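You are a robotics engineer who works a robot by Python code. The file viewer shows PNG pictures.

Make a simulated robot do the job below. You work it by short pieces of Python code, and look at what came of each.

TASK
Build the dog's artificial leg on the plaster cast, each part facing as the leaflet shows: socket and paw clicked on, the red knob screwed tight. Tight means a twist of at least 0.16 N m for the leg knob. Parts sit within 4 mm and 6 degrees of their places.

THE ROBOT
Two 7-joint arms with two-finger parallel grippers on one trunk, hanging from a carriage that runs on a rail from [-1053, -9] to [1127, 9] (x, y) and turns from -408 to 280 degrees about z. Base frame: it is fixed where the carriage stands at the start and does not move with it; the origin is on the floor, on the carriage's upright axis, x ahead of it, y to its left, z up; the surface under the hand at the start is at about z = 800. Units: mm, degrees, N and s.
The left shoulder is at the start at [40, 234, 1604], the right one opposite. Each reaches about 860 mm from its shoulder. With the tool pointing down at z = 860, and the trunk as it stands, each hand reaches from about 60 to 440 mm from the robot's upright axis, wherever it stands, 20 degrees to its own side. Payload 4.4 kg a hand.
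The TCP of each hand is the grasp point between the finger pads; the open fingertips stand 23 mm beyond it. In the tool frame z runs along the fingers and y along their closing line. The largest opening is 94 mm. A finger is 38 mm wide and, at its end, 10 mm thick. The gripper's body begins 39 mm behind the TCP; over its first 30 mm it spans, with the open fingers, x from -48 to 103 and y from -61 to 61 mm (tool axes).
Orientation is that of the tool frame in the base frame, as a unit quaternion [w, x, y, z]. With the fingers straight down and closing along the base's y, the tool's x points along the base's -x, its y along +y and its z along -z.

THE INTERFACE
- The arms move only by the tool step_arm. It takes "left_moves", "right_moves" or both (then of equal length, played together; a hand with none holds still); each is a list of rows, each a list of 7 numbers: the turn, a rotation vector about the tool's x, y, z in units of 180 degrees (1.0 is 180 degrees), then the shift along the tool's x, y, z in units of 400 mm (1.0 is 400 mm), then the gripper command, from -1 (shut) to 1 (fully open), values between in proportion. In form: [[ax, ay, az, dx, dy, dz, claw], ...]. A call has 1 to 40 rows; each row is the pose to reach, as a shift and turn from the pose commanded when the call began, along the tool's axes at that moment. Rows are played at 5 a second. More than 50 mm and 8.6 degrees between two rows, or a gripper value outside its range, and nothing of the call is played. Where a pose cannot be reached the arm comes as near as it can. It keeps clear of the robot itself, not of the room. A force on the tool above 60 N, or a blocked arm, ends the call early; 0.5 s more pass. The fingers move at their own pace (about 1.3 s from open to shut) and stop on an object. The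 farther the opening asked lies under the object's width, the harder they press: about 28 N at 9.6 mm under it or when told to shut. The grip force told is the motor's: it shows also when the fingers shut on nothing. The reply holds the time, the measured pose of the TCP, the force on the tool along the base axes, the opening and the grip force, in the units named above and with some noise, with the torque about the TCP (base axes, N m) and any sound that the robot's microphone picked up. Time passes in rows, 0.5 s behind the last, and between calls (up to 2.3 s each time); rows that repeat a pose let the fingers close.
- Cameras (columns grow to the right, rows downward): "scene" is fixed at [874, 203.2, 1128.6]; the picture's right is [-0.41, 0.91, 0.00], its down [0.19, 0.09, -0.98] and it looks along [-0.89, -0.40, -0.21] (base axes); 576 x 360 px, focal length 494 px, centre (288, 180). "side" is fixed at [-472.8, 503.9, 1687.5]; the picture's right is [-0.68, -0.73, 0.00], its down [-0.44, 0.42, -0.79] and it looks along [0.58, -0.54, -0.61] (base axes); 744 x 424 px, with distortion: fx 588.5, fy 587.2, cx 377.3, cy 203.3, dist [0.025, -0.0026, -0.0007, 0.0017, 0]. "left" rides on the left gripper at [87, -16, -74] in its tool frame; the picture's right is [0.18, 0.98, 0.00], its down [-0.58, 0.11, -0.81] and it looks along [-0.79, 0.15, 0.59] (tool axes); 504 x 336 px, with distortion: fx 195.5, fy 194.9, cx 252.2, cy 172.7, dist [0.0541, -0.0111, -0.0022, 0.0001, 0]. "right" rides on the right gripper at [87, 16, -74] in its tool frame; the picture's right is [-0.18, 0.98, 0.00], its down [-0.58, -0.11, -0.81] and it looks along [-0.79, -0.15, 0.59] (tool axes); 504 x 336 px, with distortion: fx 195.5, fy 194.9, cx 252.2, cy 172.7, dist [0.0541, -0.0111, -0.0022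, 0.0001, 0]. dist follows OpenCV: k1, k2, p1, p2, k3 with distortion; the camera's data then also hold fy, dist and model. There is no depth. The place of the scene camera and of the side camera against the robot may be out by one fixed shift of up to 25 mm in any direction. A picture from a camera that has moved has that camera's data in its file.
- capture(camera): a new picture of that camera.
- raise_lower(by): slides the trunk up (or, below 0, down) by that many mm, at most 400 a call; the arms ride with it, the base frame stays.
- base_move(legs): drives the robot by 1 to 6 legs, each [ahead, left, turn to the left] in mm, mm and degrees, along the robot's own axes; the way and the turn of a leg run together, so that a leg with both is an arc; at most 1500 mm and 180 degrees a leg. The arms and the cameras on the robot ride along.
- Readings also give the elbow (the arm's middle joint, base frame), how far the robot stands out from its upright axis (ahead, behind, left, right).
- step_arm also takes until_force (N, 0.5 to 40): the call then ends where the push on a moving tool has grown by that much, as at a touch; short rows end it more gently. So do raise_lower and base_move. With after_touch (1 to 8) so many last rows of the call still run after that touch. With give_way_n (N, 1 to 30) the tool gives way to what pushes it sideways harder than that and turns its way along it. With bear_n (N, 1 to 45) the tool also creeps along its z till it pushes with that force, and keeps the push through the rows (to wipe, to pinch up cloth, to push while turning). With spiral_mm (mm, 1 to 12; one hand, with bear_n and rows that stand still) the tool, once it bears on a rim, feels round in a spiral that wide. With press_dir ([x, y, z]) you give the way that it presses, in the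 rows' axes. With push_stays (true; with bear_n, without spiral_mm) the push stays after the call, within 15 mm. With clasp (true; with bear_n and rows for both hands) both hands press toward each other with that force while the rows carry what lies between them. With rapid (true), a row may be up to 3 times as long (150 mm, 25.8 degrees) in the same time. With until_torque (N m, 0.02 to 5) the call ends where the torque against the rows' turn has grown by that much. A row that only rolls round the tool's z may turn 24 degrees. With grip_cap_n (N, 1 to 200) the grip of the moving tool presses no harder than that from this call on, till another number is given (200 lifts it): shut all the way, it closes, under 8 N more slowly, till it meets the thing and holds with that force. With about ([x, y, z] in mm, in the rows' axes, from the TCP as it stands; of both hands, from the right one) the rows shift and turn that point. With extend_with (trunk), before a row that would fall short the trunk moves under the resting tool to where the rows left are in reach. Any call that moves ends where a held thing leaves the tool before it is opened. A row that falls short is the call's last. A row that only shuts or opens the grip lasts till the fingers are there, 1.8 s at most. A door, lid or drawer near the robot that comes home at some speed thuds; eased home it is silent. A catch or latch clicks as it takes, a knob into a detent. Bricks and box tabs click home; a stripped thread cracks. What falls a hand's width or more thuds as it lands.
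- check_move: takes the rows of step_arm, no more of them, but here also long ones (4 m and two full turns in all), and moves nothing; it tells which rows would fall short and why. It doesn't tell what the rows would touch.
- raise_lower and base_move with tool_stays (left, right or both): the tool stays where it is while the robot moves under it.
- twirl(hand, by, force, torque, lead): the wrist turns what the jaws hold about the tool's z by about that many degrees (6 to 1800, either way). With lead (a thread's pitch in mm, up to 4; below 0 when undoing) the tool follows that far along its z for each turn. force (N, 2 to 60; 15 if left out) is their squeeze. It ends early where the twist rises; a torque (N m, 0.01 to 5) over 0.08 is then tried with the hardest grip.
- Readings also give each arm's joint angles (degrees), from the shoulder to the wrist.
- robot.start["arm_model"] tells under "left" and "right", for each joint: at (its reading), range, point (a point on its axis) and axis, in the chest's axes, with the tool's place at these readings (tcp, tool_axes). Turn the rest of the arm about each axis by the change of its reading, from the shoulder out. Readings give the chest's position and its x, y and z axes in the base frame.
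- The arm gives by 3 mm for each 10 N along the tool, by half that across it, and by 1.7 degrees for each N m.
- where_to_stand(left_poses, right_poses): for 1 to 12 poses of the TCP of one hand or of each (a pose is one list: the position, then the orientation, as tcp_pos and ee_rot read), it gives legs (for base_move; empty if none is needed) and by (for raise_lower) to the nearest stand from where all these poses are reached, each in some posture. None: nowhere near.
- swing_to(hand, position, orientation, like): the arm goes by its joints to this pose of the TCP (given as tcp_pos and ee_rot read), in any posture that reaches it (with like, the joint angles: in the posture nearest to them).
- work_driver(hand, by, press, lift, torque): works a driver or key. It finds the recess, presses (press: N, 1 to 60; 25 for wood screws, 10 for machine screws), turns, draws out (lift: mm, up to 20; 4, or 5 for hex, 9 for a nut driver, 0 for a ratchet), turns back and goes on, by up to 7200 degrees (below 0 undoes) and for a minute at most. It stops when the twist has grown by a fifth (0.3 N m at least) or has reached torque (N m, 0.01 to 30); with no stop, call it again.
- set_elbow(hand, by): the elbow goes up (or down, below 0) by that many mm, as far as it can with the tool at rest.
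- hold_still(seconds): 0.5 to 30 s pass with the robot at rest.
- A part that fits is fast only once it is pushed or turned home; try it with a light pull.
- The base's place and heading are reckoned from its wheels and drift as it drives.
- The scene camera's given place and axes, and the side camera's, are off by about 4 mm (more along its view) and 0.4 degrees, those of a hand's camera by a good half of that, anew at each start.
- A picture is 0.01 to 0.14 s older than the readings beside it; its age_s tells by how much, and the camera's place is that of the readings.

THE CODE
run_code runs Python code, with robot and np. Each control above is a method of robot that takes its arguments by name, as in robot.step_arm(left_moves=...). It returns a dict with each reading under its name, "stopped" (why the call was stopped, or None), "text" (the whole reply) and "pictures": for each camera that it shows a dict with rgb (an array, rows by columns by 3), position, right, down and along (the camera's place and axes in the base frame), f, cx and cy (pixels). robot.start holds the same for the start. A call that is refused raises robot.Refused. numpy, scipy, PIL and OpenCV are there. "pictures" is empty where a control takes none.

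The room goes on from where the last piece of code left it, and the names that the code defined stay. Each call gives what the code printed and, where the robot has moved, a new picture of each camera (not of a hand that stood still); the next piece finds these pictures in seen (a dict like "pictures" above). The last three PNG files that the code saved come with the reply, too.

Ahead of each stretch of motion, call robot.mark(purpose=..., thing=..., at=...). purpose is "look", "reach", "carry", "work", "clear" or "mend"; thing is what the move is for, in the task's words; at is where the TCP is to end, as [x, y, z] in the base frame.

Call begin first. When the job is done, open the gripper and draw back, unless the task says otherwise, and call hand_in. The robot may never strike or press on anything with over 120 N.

Request:
begin()

```text
The code runs in /workdir/runs/start0.
t: 0.0
left_tcp_pos: [447.7, -3.0, 1110.5]
left_ee_rot: [0.0, -0.001, 1.0, 0.001]
left_force: [-0.2, 0.1, -1.1]
left_torque: [-0.02, 0.0, 0.01]
left_width: 94.2
left_gripper_force: 0.0
left_joint angles: [20.8, -1.7, -40.3, 79.9, 12.2, -97.0, 40.3]
left_elbow: [194.8, 203.8, 1264.2]
right_tcp_pos: [283.9, -348.8, 1160.4]
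right_ee_rot: [0.0, 0.001, 1.0, 0.0]
right_force: [-0.7, 0.5, -0.2]
right_torque: [0.01, 0.03, -0.01]
right_width: 94.2
right_gripper_force: 0.1
right_joint angles: [-18.6, 34.1, -2.2, 123.4, 31.7, -98.6, 19.8]
right_elbow: [-28.7, -444.7, 1298.8]
trunk travel left (down, up): [-741.0, 29.0]
robot x, y, heading: [-0.1, 1.0, -0.2]
stands out: [503.0, 101.0, 302.0, 522.0]
chest position: [0.2, -0.3, 1602.3]
chest axes: [[1.0, 0.0, 0.0], [0.0, 1.0, 0.0], [0.0, 0.0, 1.0]]
at 0 s; pictures: scene, right, left, side
```

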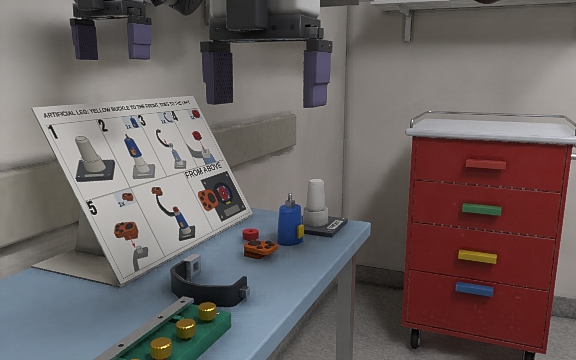

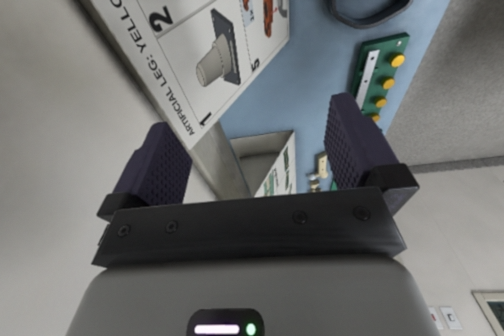

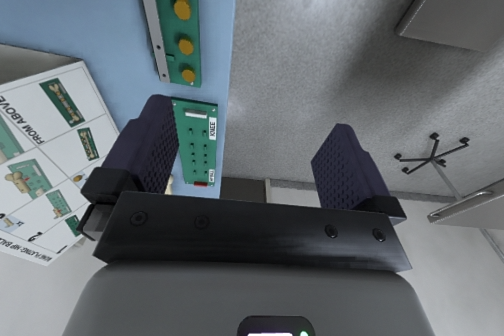

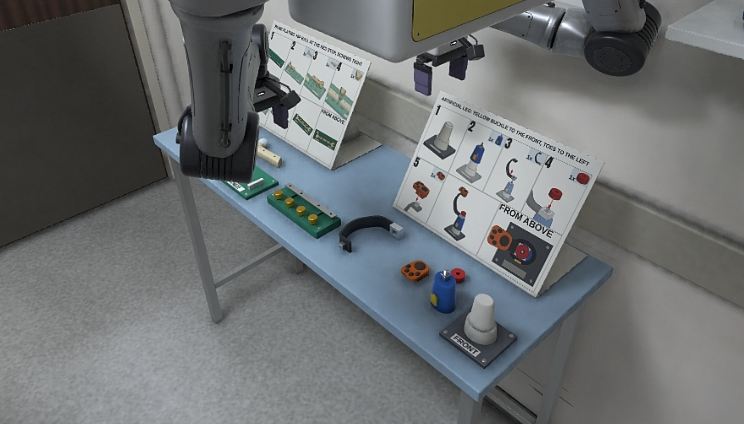

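```python
from PIL import Image
import numpy as np, json
S=robot.start
print(S.keys())
for k,v in S['pictures'].items():
    print(k,{a:(b if a!='rgb' else b.shape) for a,b in v.items()})
print(S['arm_model'])
def crop(p,box,s,name):
    im=Image.fromarray(p['rgb'] if isinstance(p,dict) else p).crop(box)
    im=im.resize((int(im.width*s),int(im.height*s)),Image.LANCZOS); im.save(name)
crop(S['pictures']['side'],(380,80,620,310),5,'a.png')
crop(S['pictures']['scene'],(20,85,270,295),5,'b.png')
crop(S['pictures']['side'],(320,200,540,380),5,'c.png')
```

```text
dict_keys(['stopped', 'text', 't', 'left_tcp_pos', 'left_ee_rot', 'left_force', 'left_torque', 'left_width', 'left_gripper_force', 'left_joint angles', 'left_elbow', 'right_tcp_pos', 'right_ee_rot', 'right_force', 'right_torque', 'right_width', 'right_gripper_force', 'right_joint angles', 'right_elbow', 'trunk travel left (down, up)', 'robot x, y, heading', 'stands out', 'chest position', 'chest axes', 'pictures', 'arm_model'])
scene {'position': array([ 874. ,  203.2, 1128.6]), 'right': array([-0.4062,  0.9138,  0.    ]), 'down': array([ 0.1944,  0.0864, -0.9771]), 'along': array([-0.8929, -0.3969, -0.2128]), 'f': 494.5, 'cx': 288.0, 'cy': 180.0, 'age_s': 0.083, 'rgb': (360, 576, 3)}
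right {'position': array([ 194.4, -330.9, 1235.5]), 'right': array([1.832e-01, 9.831e-01, 5.000e-04]), 'down': array([ 0.5799, -0.1084,  0.8074]), 'along': array([ 0.7938, -0.1476, -0.5901]), 'f': 195.5, 'cx': 252.2, 'cy': 172.7, 'fy': 194.9, 'dist': array([ 0.0541, -0.0111, -0.0022,  0.0001,  0.    ]), 'model': 'radial', 'age_s': 0.093, 'rgb': (336, 504, 3)}
left {'position': array([ 361.3,  -19.2, 1185.5]), 'right': array([-1.854e-01,  9.827e-01, -4.000e-04]), 'down': array([0.5815, 0.1101, 0.806 ]), 'along': array([ 0.7921,  0.1492, -0.5918]), 'f': 195.5, 'cx': 252.2, 'cy': 172.7, 'fy': 194.9, 'dist': array([ 0.0541, -0.0111, -0.0022,  0.0001,  0.    ]), 'model': 'radial', 'age_s': 0.092, 'rgb': (336, 504, 3)}
side {'position': array([-472.8,  503.9, 1687.5]), 'right': array([-0.6838, -0.7296,  0.    ]), 'down': array([-0.4429,  0.4151, -0.7947]), 'along': array([ 0.5799, -0.5435, -0.607 ]), 'f': 588.5, 'cx': 377.3, 'cy': 203.3, 'fy': 587.2, 'dist': array([ 0.025 , -0.0026, -0.0007,  0.0017,  0.    ]), 'model': 'radial', 'age_s': 0.094, 'rgb': (424, 744, 3)}
{'left': {'at': [20.83, -1.69, -40.3, 79.94, 12.15, -96.98, 40.28], 'range': [[-66.0, 170.0], [-23.0, 147.0], [-147.0, 147.0], [2.0, 144.0], [-164.0, 164.0], [-115.0, 115.0], [-172.0, 172.0]], 'point': [[40.0, 161.4, 0.0], [40.0, 234.3, 0.0], [79.9, 231.0, -104.9], [195.2, 203.1, -340.8], [281.1, 138.8, -358.5], [448.7, -3.2, -331.7], [448.7, -3.2, -386.7]], 'axis': [[0.0, -1.0, 0.0], [0.9347, 0.0, 0.3555], [-0.3554, 0.0296, 0.9343], [-0.6126, -0.7623, -0.2089], [-0.7573, 0.6417, -0.1214], [-0.6465, -0.7629, 0.0], [0.0001, 0.0, 1.0]], 'slides': [False, False, False, False, False, False, False], 'tcp': [448.7, -3.2, -493.7], 'tool_axes': [[-1.0, 0.0, 0.0001], [0.0, 1.0, 0.0], [-0.0001, 0.0, -1.0]]}, 'right': {'at':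 [-18.57, 34.14, -2.17, 123.44, 31.71, -98.63, 19.83], 'range': [[-66.0, 170.0], [-23.0, 147.0], [-147.0, 147.0], [2.0, 144.0], [-164.0, 164.0], [-115.0, 115.0], [-172.0, 172.0]], 'point': [[40.0, -161.4, 0.0], [40.0, -234.4, 0.0], [10.4, -297.4, -88.1], [-29.3, -443.6, -304.4], [76.9, -422.7, -315.1], [282.8, -348.5, -281.9], [282.8, -348.5, -336.9]], 'axis': [[0.0, -1.0, 0.0], [-0.9479, 0.0, 0.3185], [-0.2636, -0.5612, -0.7846], [0.2145, -0.8271, 0.5196], [0.9301, 0.3354, 0.15], [0.3392, -0.9407, 0.0], [0.0, 0.0, -1.0]], 'slides': [False, False, False, False, False, False, False], 'tcp': [282.7, -348.5, -443.9], 'tool_axes': [[-1.0, 0.0, 0.0], [0.0, 1.0, 0.0], [0.0, 0.0, -1.0]]}}
at 0 s; pictures: a.png, b.png, c.png
```

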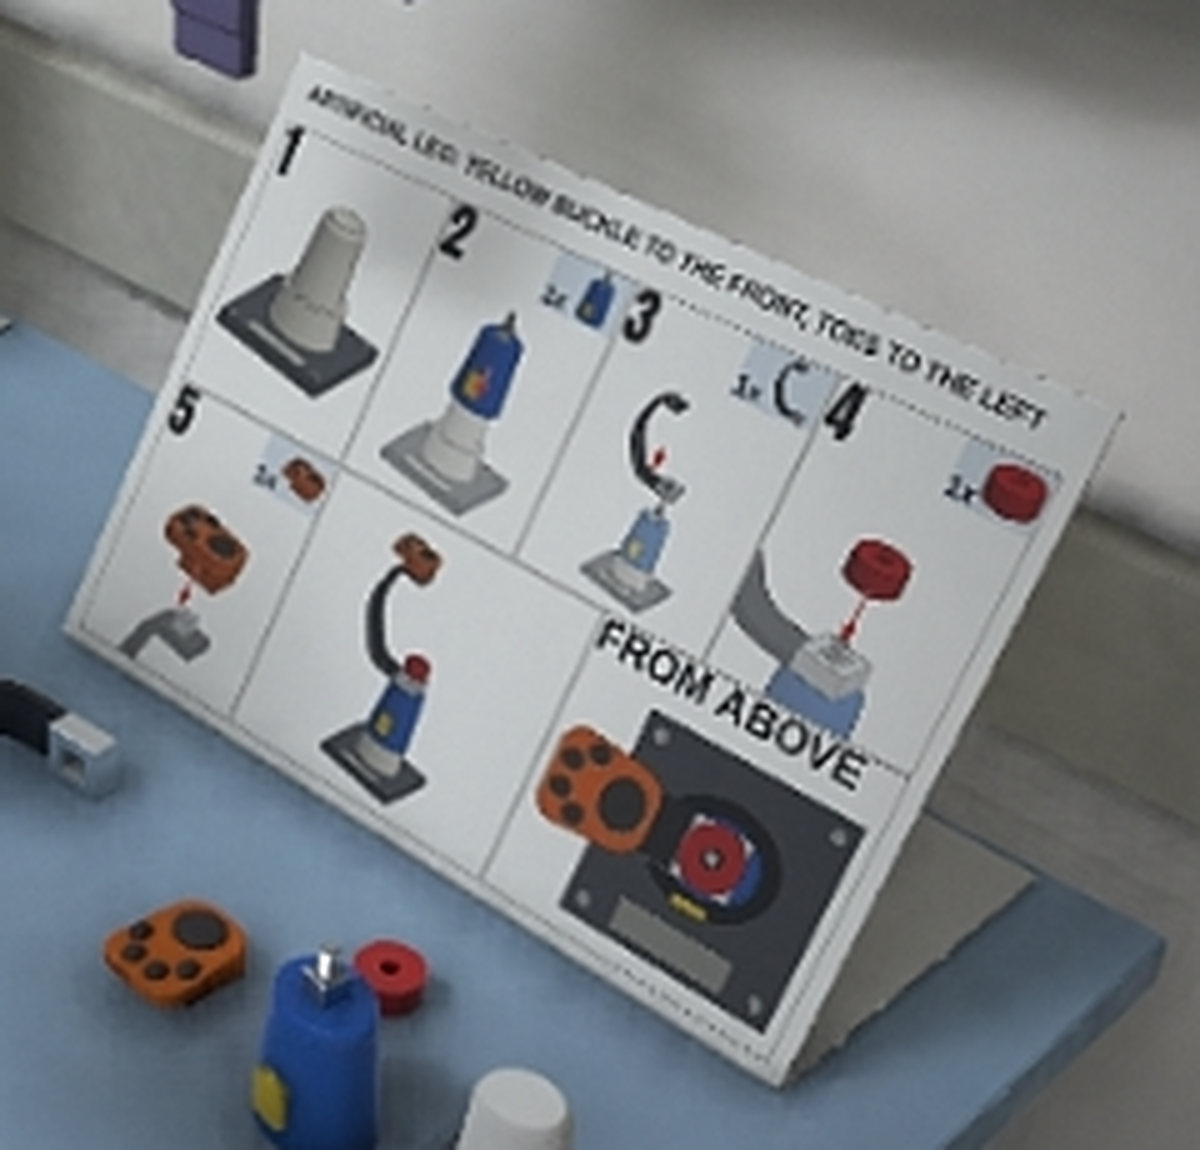

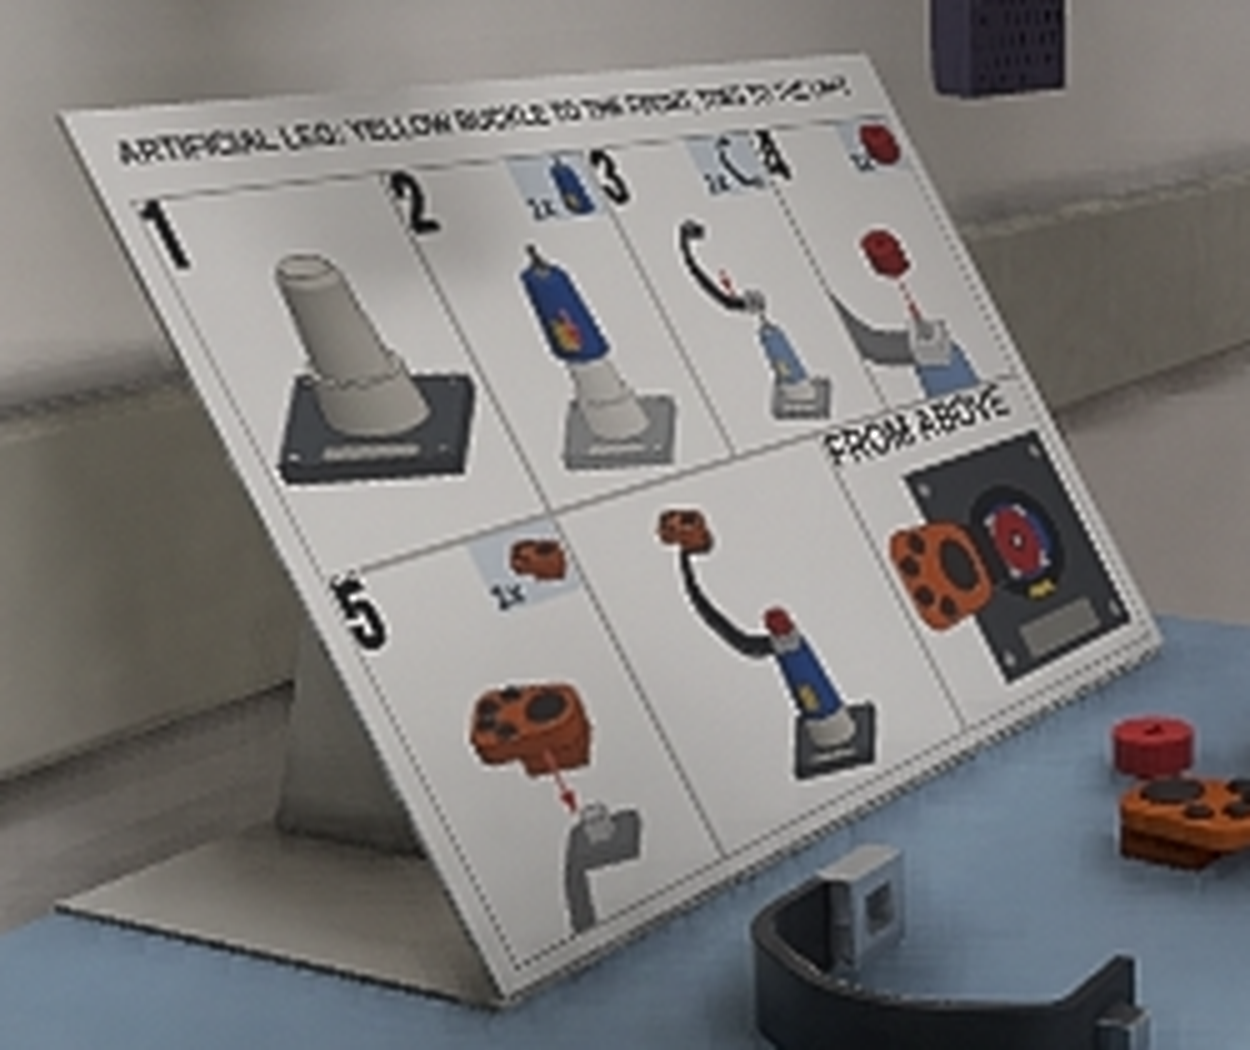

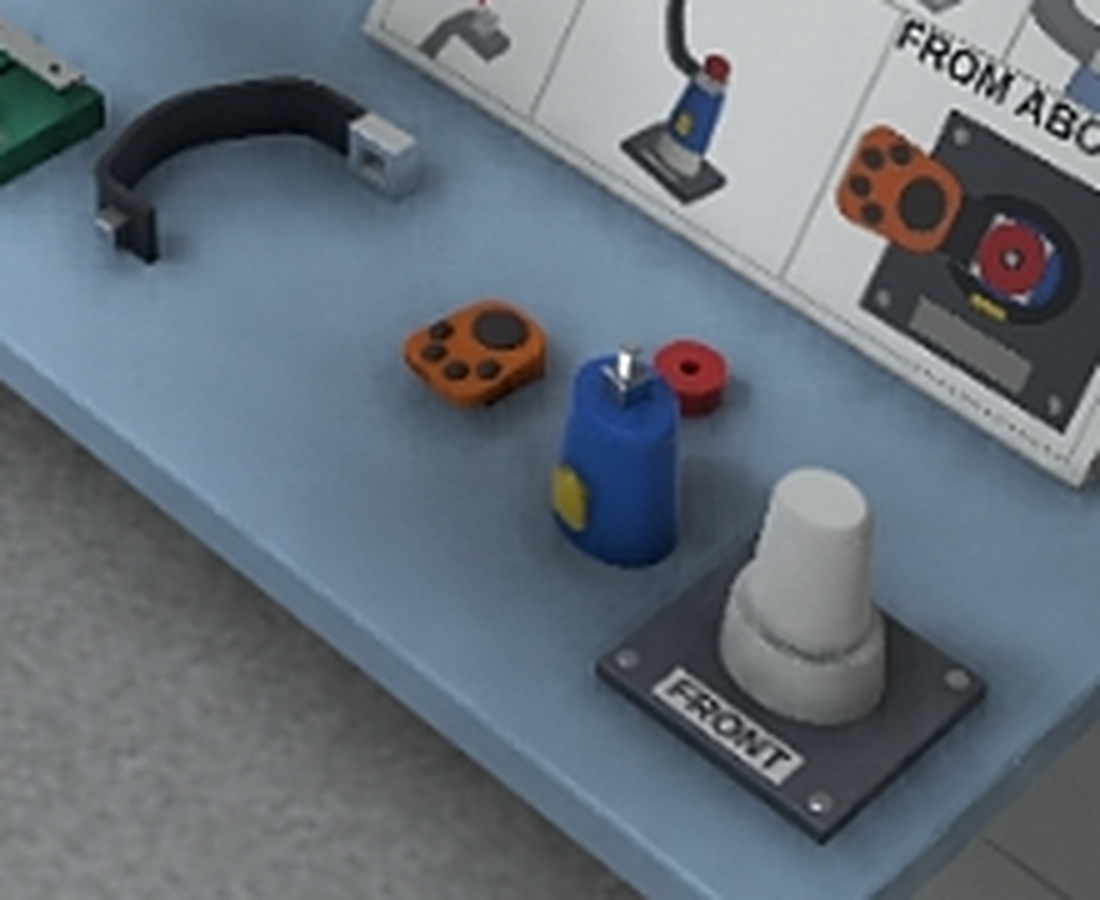

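```python
import cv2
from scipy.spatial.transform import Rotation as Rot
def grab(cam,n=1):
    ps=[robot.capture(camera=cam)['pictures'][cam] for i in range(n)]
    p=dict(ps[-1]); p['rgb']=np.clip(np.mean([q['rgb'].astype(float) for q in ps],0)+.5,0,255).astype(np.uint8)
    return p
def Kd(p):
    K=np.array([[p['f'],0,p['cx']],[0,p.get('fy',p['f']),p['cy']],[0,0,1.]]); d=np.array(p.get('dist',np.zeros(5)),float)
    return K,d
def ray(p,uv):
    K,d=Kd(p)
    x=cv2.undistortPoints(np.array([[uv]],float),K,d)[0,0]
    v=x[0]*np.array(p['right'])+x[1]*np.array(p['down'])+np.array(p['along'])
    return np.array(p['position'],float),v/np.linalg.norm(v)
def onz(p,uv,z):
    o,v=ray(p,uv); return o+v*(z-o[2])/v[2]
def proj(p,P):
    K,d=Kd(p); P=np.atleast_2d(np.array(P,float))-p['position']
    C=np.stack([P@p['right'],P@p['down'],P@p['along']],1)
    return cv2.projectPoints(C,np.zeros(3),np.zeros(3),K,d)[0][:,0]
def tri(obs):
    A=np.zeros((3,3));b=np.zeros(3);rs=[]
    for p,uv in obs:
        o,v=ray(p,uv);M=np.eye(3)-np.outer(v,v);A+=M;b+=M@o;rs.append((o,M))
    X=np.linalg.solve(A,b)
    return X,[round(float(np.linalg.norm(M@(X-o))),1) for o,M in rs]
np.set_printoptions(precision=2,suppress=True,linewidth=150)
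sc0=grab('scene',10); sd0=grab('side',10)
def zoom(p,box,s,name,marks=None,grid=10,gamma=1.0):
    rgb=p['rgb'] if isinstance(p,dict) else p
    rgb=(255*(rgb/255.)**gamma).astype(np.uint8)
    x0,y0,x1,y1=box
    im=np.array(Image.fromarray(rgb).crop(box).resize((int((x1-x0)*s),int((y1-y0)*s)),Image.BICUBIC)).copy()
    f=lambda u,v:(int(round((u+.5-x0)*s)),int(round((v+.5-y0)*s)))
    if grid:
        for u in range((x0+grid-1)//grid*grid,x1,grid):
            a=f(u,y0)[0]; cv2.line(im,(a,0),(a,8),(255,255,0),1); cv2.putText(im,str(u),(a-12,22),0,0.4,(255,255,0),1)
        for v in range((y0+grid-1)//grid*grid,y1,grid):
            a=f(x0,v)[1]; cv2.line(im,(0,a),(8,a),(255,255,0),1); cv2.putText(im,str(v),(10,a+4),0,0.4,(255,255,0),1)
    if marks is not None:
        for u,v in marks: cv2.circle(im,f(u,v),2,(0,255,0),-1)
    Image.fromarray(im).save(name)
zoom(sc0,(230,170,370,270),9,'a.png',gamma=.8)
zoom(sc0,(160,245,260,315),12,'b.png',gamma=.7)
zoom(sd0,(390,250,530,375),9,'c.png',gamma=.8)
```

```text
at 0 s; pictures: a.png, b.png, c.png
```

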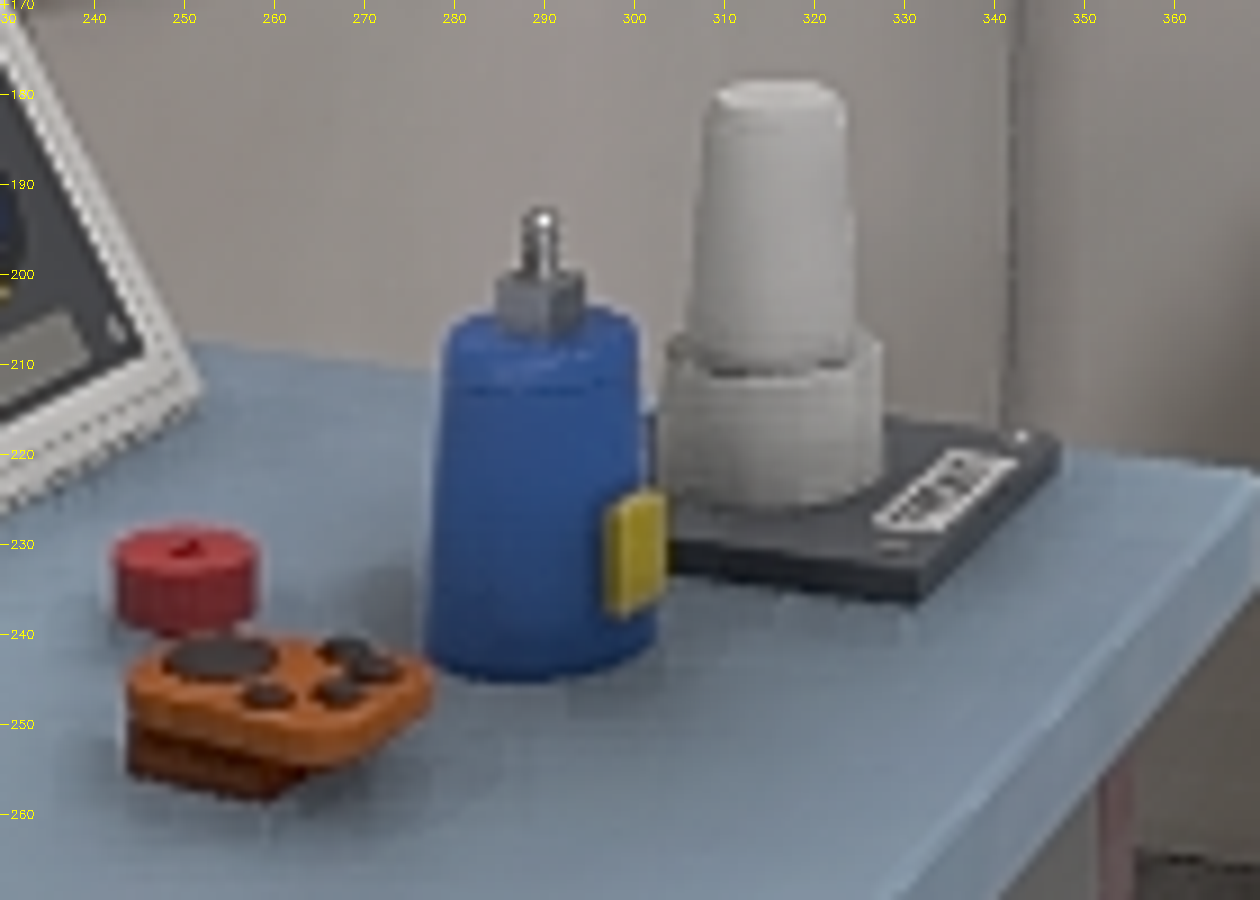

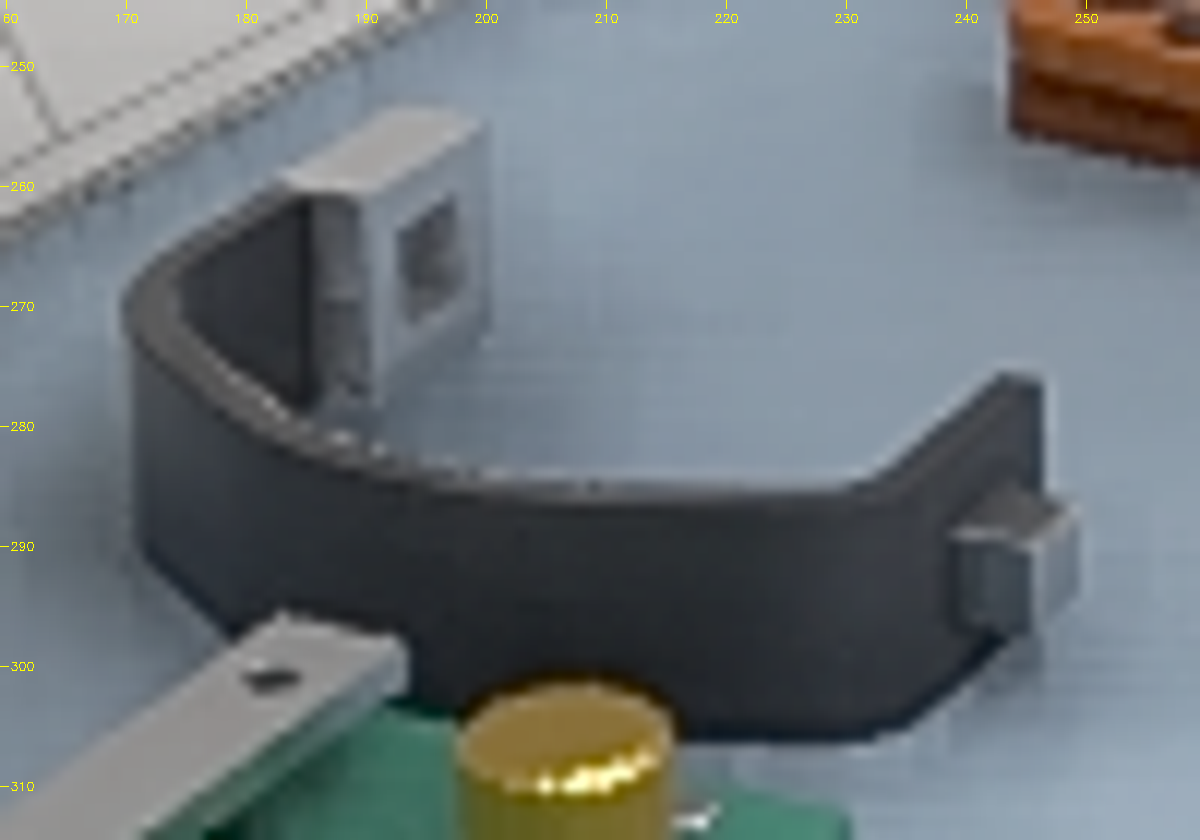

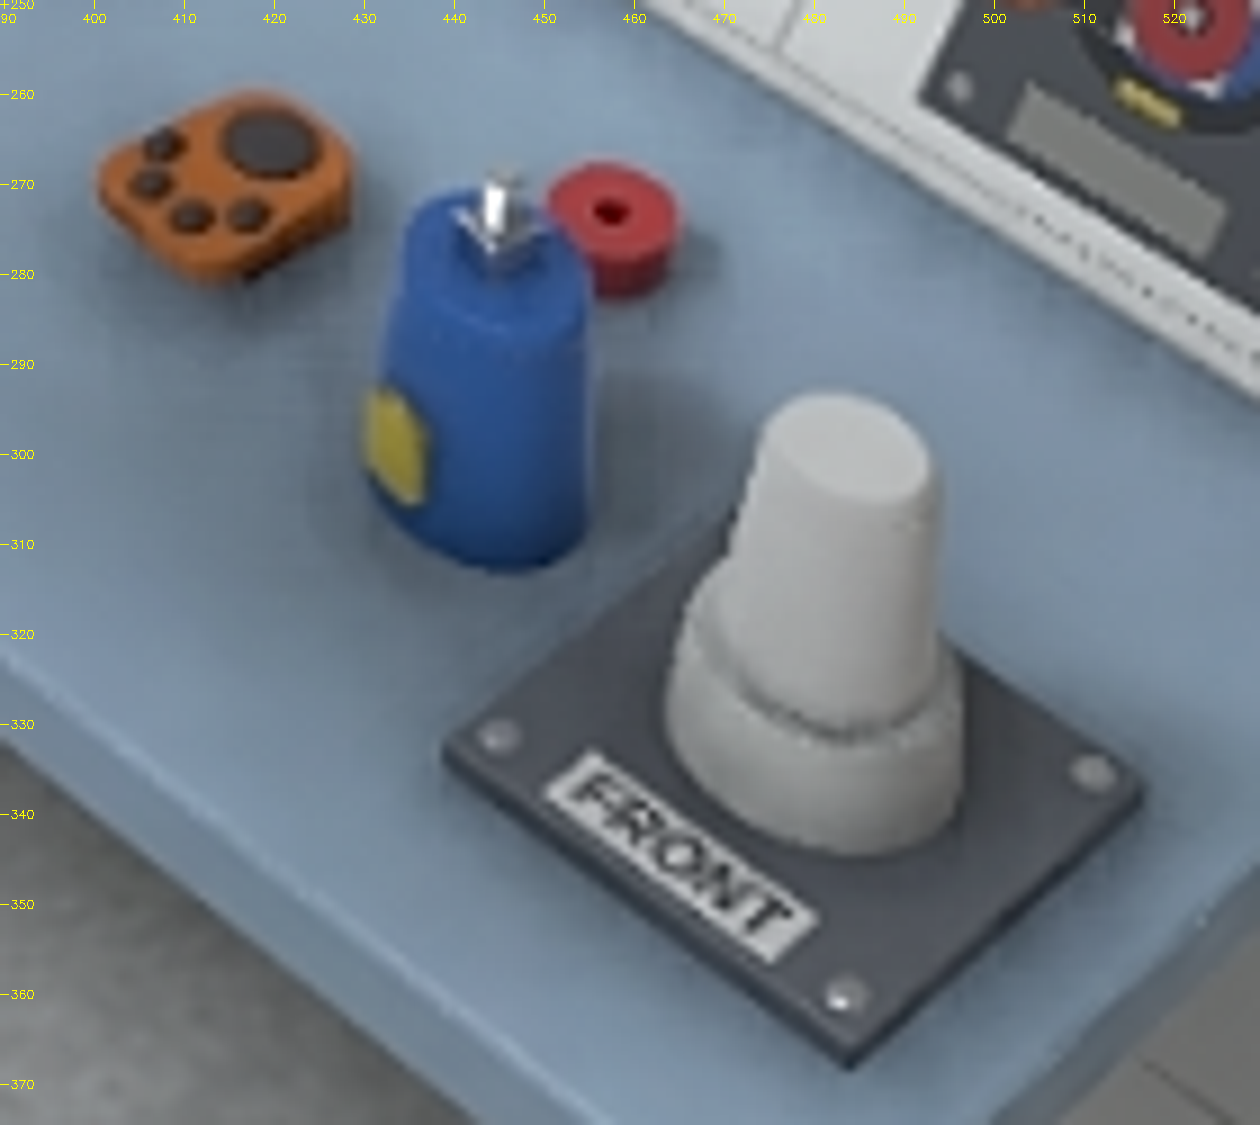

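```python
def z2(box,s,x,y): return (box[0]+x/s-.5, box[1]+y/s-.5)
A=lambda x,y:z2((230,170),9,x,y); B=lambda x,y:z2((160,245),12,x,y); C=lambda x,y:z2((390,250),9,x,y)
pts={'casttop':(A(778,95),C(845,447)),'studtop':(A(541,212),C(502,178)),'knobtop':(A(187,545),C(611,211)),
'bigpad':(A(221,655),C(270,143)),'plate FL top':(A(918,570),C(444,742)),'plate FR top':(A(1060,440),C(850,1050)),'screwFL':(A(893,545),C(499,736)),'screwFR':(A(1020,437),C(845,994)),
'buckle':(A(640,555),C(392,447)),'toe1':(A(268,694),C(163,144)),'toe2':(A(340,688),C(150,184)),'toe3':(A(374,667),C(191,216)),'toe4':(A(348,648),C(247,215))}
for k,(a,b) in pts.items(): print(k,*tri([(sc0,a),(sd0,b)]))
zoom(sd0,(330,205,415,260),14,'a.png',gamma=.7)
for nm,uv in [('table corner',(613,268)),('tc2',(474,397)),('tc3',(153,135))]: print(nm,onz(sd0,uv,800))
print(onz(sc0,(371,222),800))
for a,b in [((32,106),(441,90)),((192,96),(604,163)),((120,286),(393,207)),((252,212),(536,297))]:
    print(tri([(sc0,a),(sd0,b)]))
```

```text
casttop [ -62.83 -145.84  907.42] [5.3, 5.3]
studtop [  40.17 -159.69  901.15] [5.7, 5.7]
knobtop [  64.38 -232.67  825.52] [5.4, 5.4]
bigpad [ 131.96 -188.71  828.78] [5.3, 5.3]
plate FL top [-11.56 -92.25 816.31] [5.2, 5.2]
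plate FR top [-119.24  -93.16  816.14] [5.4, 5.4]
screwFL [ -19.39 -100.69  818.44] [5.3, 5.3]
screwFR [-111.04 -101.04  818.45] [5.0, 5.0]
buckle [  44.52 -135.45  830.95] [4.7, 4.7]
toe1 [ 148.59 -169.75  829.06] [5.2, 5.2]
toe2 [ 140.96 -157.84  829.41] [5.4, 5.4]
toe3 [ 127.07 -157.27  829.27] [5.4, 5.4]
toe4 [ 118.63 -167.14  829.05] [5.4, 5.4]
table corner [-141.54 -504.04  800.  ]
tc2 [-143.24  -34.03  800.  ]
tc3 [1063.48  -37.48  800.  ]
[-175.35  -59.18  800.  ]
(array([ 337.45, -457.88, 1072.81]), [6.5, 6.5])
(array([ -79.62, -456.11, 1070.87]), [6.0, 6.0])
(array([ 336.81, -310.67,  806.65]), [6.1, 6.1])
(array([ -82.11, -306.43,  814.22]), [6.3, 6.3])
at 0 s; pictures: a.png
```

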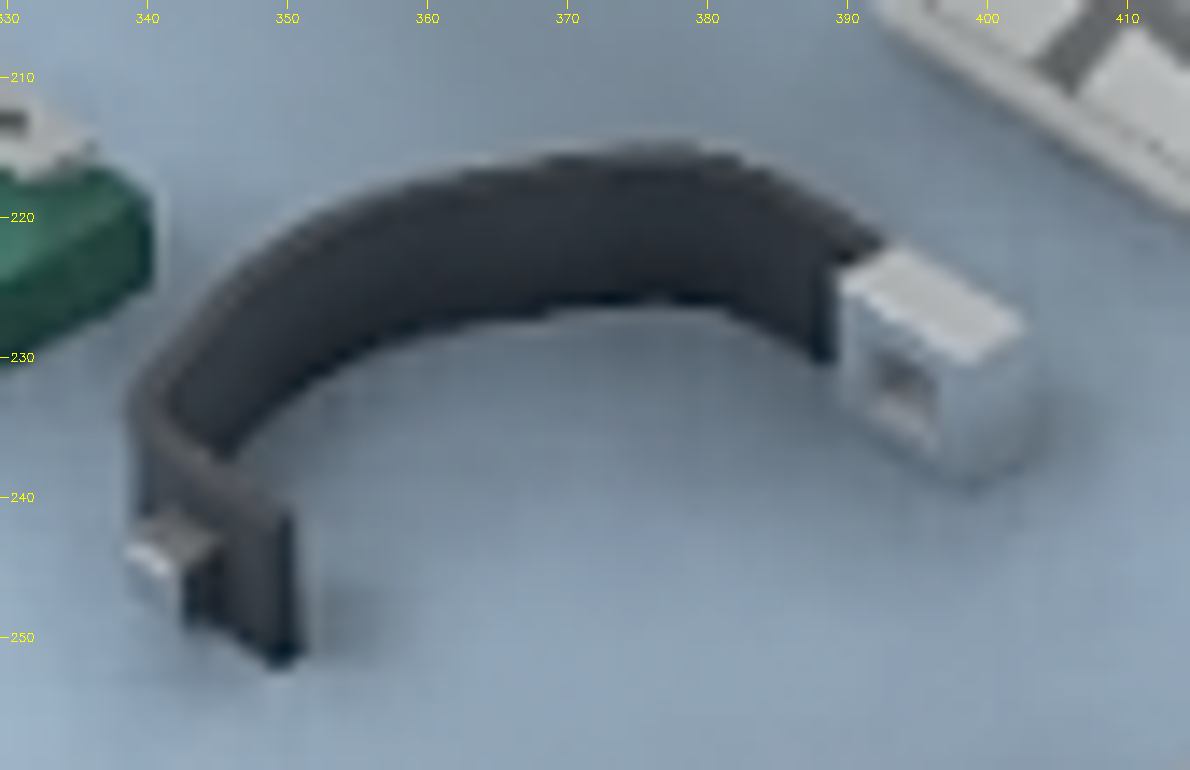

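```python
l0=grab('left',8); r0=grab('right',8)
zoom(r0,(170,0,430,150),5,'a.png',gamma=.8)
zoom(l0,(130,0,250,200),6,'b.png',gamma=.8)
zoom(sc0,(60,0,350,120),4.5,'c.png',gamma=.6)
```

```text
at 0 s; pictures: a.png, b.png, c.png
```

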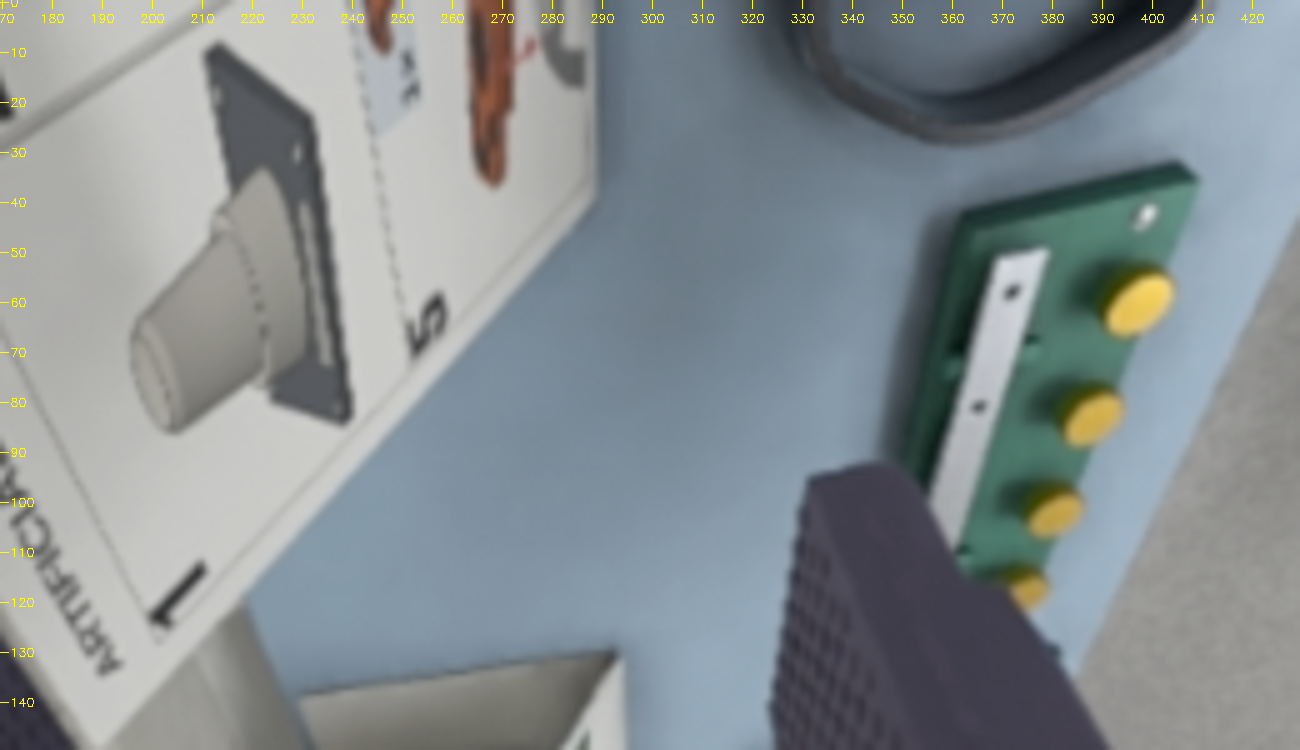

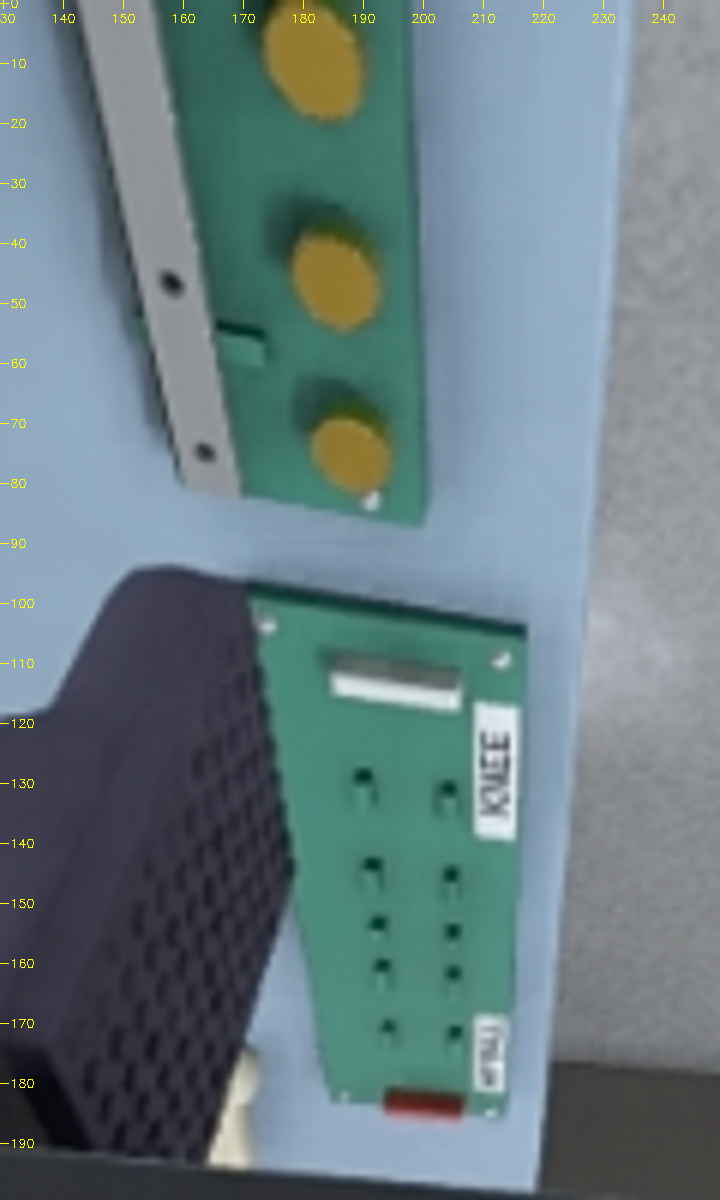

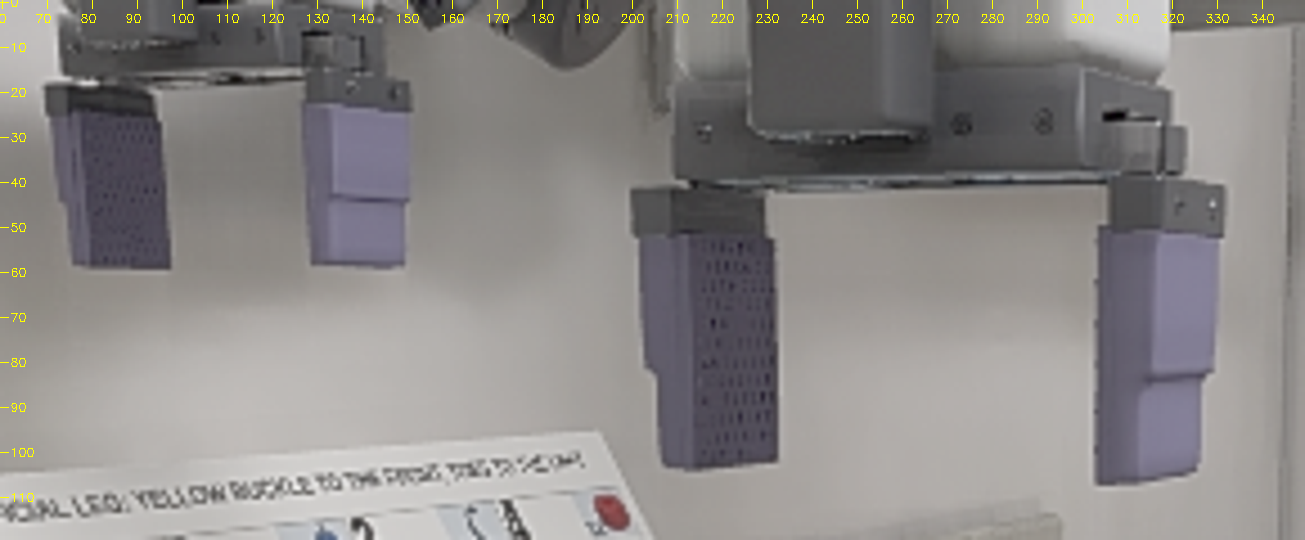

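```python
zoom(sd0,(220,160,350,250),9,'a.png',gamma=.8)
zoom(sc0,(90,285,250,360),7,'b.png',gamma=.8)
zoom(sd0,(250,30,490,140),5,'c.png',gamma=.6)
```

```text
at 0 s; pictures: a.png, b.png, c.png
```

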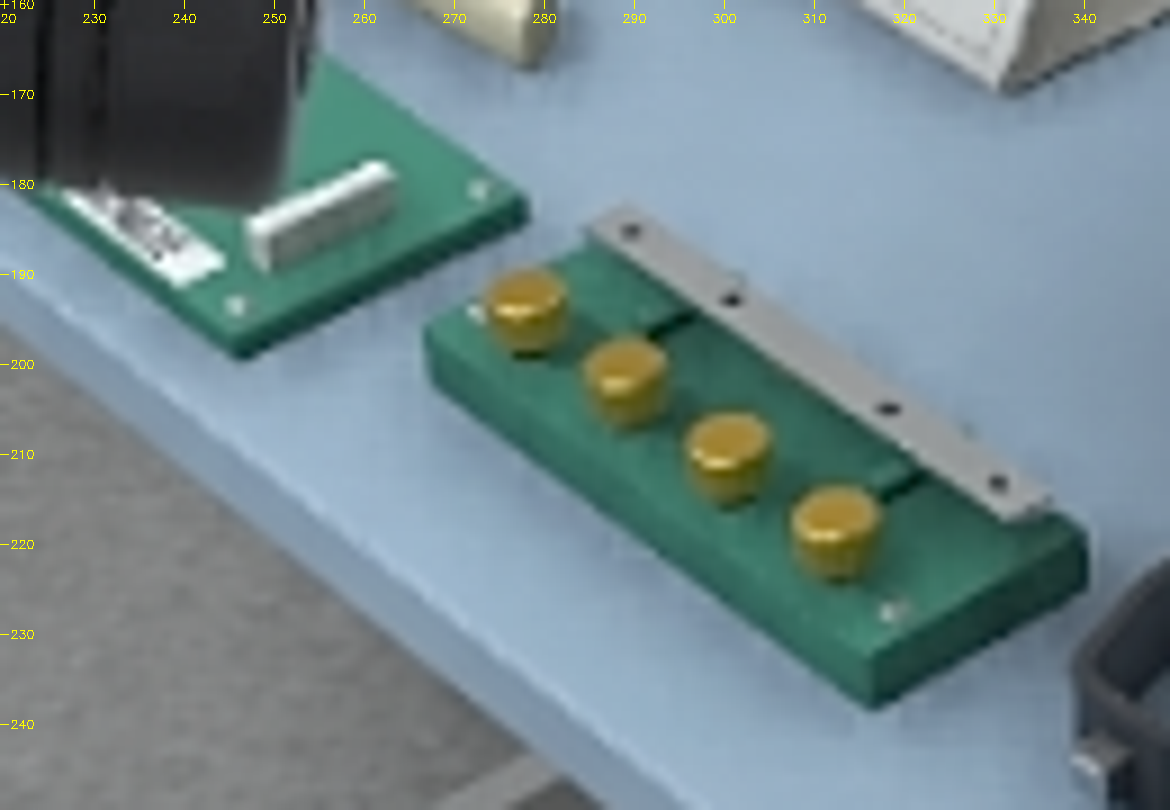

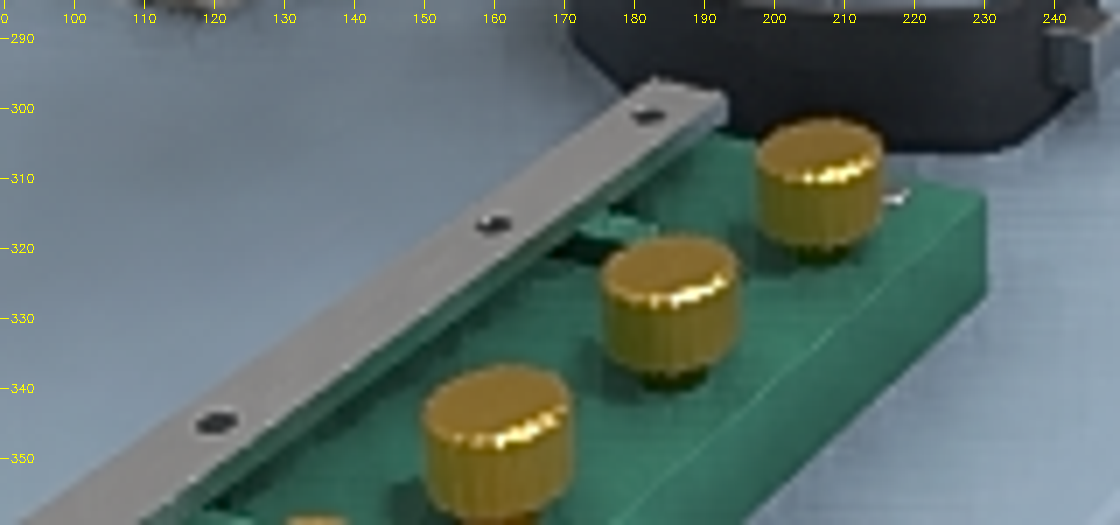

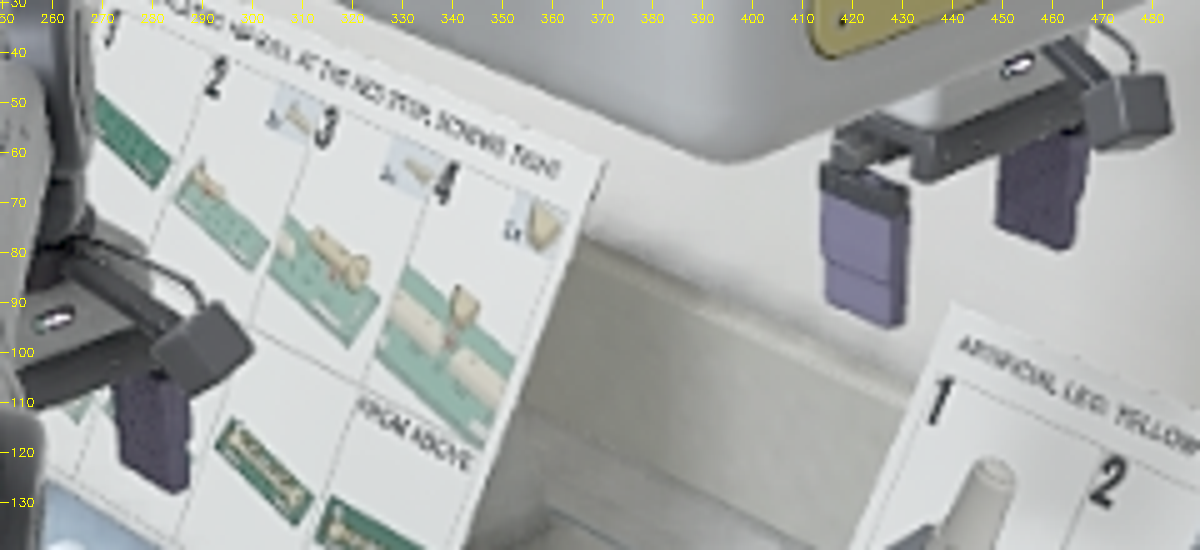

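```python
from scipy.optimize import least_squares
def Rq(q): return Rot.from_quat([q[1],q[2],q[3],q[0]]).as_matrix()
def pose(r,h): return np.array(r[h+'_tcp_pos'],float),Rq(r[h+'_ee_rot'])
def adj(p,d):
    q=dict(p); R=Rot.from_rotvec(np.radians(d[3:6])).as_matrix()
    q['position']=np.array(p['position'])+d[:3]
    for k in('right','down','along'): q[k]=R@np.array(p[k])
    return q
sdA=lambda x,y:z2((220,160),9,x,y); scB=lambda x,y:z2((90,285),7,x,y); rA=lambda x,y:z2((170,0),5,x,y); lB=lambda x,y:z2((130,0),6,x,y)
scC=lambda x,y:z2((60,0),4.5,x,y); sdC=lambda x,y:z2((250,30),5,x,y)
obs={'K1':{'side':sdA(836,513),'scene':scB(820,149),'right':rA(1139,304)},
'K2':{'side':sdA(729,438),'scene':scB(670,269),'right':rA(1093,419),'left':lB(314,57)},
'K3':{'side':sdA(626,364),'scene':scB(497,404),'right':rA(1056,513),'left':lB(335,281)},
'K4':{'side':sdA(526,295),'left':lB(350,453)},
'H1':{'side':sdA(998,483),'scene':scB(649,117),'right':rA(1013,291)},
'H2':{'side':sdA(889,408),'scene':scB(493,224),'right':rA(979,407)},
'H3':{'side':sdA(732,299),'scene':scB(215,422),'left':lB(171,283)},
'H4':{'side':sdA(631,230),'left':lB(205,452)},
'S1':{'side':sdA(893,609),'scene':scB(895,198),'right':rA(1146,216)},
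'S2':{'side':sdA(237,305),'left':lB(502,660)},'S3':{'side':sdA(479,188),'left':lB(267,624)}}
for k,(a,b) in pts.items():
    if k!='buckle': obs[k]={'scene':a,'side':b}
obs['lf_tl']={'scene':z2((20,85),5,57,110),'side':z2((380,80),5,302,53),'right':rA(97,755)}
obs['lf_tr']={'scene':z2((20,85),5,866,54),'side':z2((380,80),5,1122,413)}
rd=robot.capture(camera='scene')
def fp(h,x,y): 
    p,R=pose(S,h); return p+R@np.array([-x*19,y,23.])
known=[('scene',scC(661,467),fp('left',1,-57)),('scene',scC(694,470),fp('left',1,-47)),('scene',scC(779,462),fp('left',-1,-47)),
('scene',scC(1096,485),fp('left',1,47)),('scene',scC(1138,486),fp('left',1,57)),('scene',scC(1201,472),fp('left',-1,57)),
('scene',scC(73,266),fp('right',1,-57)),('scene',scC(91,268),fp('right',1,-47)),('scene',scC(170,269),fp('right',-1,-47)),
('scene',scC(310,265),fp('right',1,47)),('scene',scC(330,267),fp('right',1,57)),('scene',scC(405,267),fp('right',-1,57)),
('side',sdC(826,303),fp('right',1,57)),('side',sdC(889,328),fp('right',-1,57)),('side',sdC(906,322),fp('right',-1,47)),
('side',sdC(997,226),fp('right',1,-47)),('side',sdC(1058,251),fp('right',-1,-47)),('side',sdC(1074,243),fp('right',-1,-57)),
('side',sdC(121,464),fp('left',1,-47)),('side',sdC(173,494),fp('left',-1,-47)),('side',sdC(189,487),fp('left',-1,-57))]
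cams0={'scene':sc0,'side':sd0,'left':l0,'right':r0}; cn=list(cams0); pn=list(obs)
X0=np.array([tri([(cams0[c],uv) for c,uv in obs[k].items()])[0] for k in pn])
def res(x,verbose=False):
    D=x[:24].reshape(4,6); X=x[24:].reshape(-1,3); cs={c:adj(cams0[c],D[i]) for i,c in enumerate(cn)}; r=[]
    for j,k in enumerate(pn):
        for c,uv in obs[k].items():
            e=proj(cs[c],X[j])[0]-uv; r+=list(e/0.3)
            if verbose and np.abs(e).max()>.5: print(k,c,e)
    for c,uv,P in known:
        e=proj(cs[c],P)[0]-uv; r+=list(e/0.8)
        if verbose: print('known',c,e)
    for i,c in enumerate(cn):
        r+=list(D[i,:3]/(15 if i<2 else 2.))+list(D[i,3:]/(.4 if i<2 else .3))
    return np.array(r)
sol=least_squares(res,np.r_[np.zeros(24),X0.ravel()])
res(sol.x,True);D=sol.x[:24].reshape(4,6);print(D)
for k,X in zip(pn,sol.x[24:].reshape(-1,3)): print(k,X)
sc=adj(sc0,D[0]); sd=adj(sd0,D[1])
```

```text
known scene [-0.03  0.44]
known scene [1.16 0.06]
known scene [ 1.29 -0.16]
known scene [-0.99 -0.36]
known scene [-0.21 -0.24]
known scene [-0.38  0.48]
known scene [-0.93  0.02]
known scene [-0.13 -0.46]
known scene [ 0.69 -0.08]
known scene [-1.16 -0.14]
known scene [-0.25 -0.62]
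known scene [0.09 0.04]
known side [-0.8  -0.48]
known side [0.05 0.7 ]
known side [0.07 0.35]
known side [-0.88 -0.01]
known side [0.4  0.62]
known side [0.33 0.81]
known side [-0.72 -0.3 ]
known side [-0.22  0.51]
known side [0.64 0.22]
[[19.6  15.17 -9.27  0.32  0.06 -0.13]
 [12.87  7.48 -6.02 -0.01 -0.32  0.45]
 [-0.14  0.44 -0.78  0.12  0.08  0.18]
 [ 1.07  1.29 -1.28 -0.13  0.09  0.16]]
K1 [423.73 -96.31 839.59]
K2 [468.7  -95.77 839.01]
K3 [513.78 -95.19 839.09]
K4 [560.4  -95.64 836.56]
H1 [ 413.18 -140.02  832.11]
H2 [ 458.29 -139.68  832.42]
H3 [ 526.34 -139.04  832.15]
H4 [ 571.85 -138.64  831.49]
S1 [401.97 -95.34 820.46]
S2 [642.78 -52.5  810.6 ]
S3 [ 644.96 -135.41  809.86]
casttop [ -41.77 -130.57  901.2 ]
studtop [  61.58 -144.23  894.93]
knobtop [  86.44 -216.39  819.63]
bigpad [ 154.11 -172.5   822.94]
plate FL top [ 10.11 -76.71 810.36]
plate FR top [-97.81 -77.76 810.23]
screwFL [  2.26 -85.14 812.48]
screwFR [-89.57 -85.67 812.58]
toe1 [ 170.78 -153.58  823.23]
toe2 [ 163.12 -141.78  823.59]
toe3 [ 149.18 -141.25  823.42]
toe4 [ 140.72 -151.08  823.19]
lf_tl [ 361.24 -441.2  1065.62]
lf_tr [ -58.67 -438.65 1066.23]
at 0 s; pictures: none, as the robot has not moved
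```

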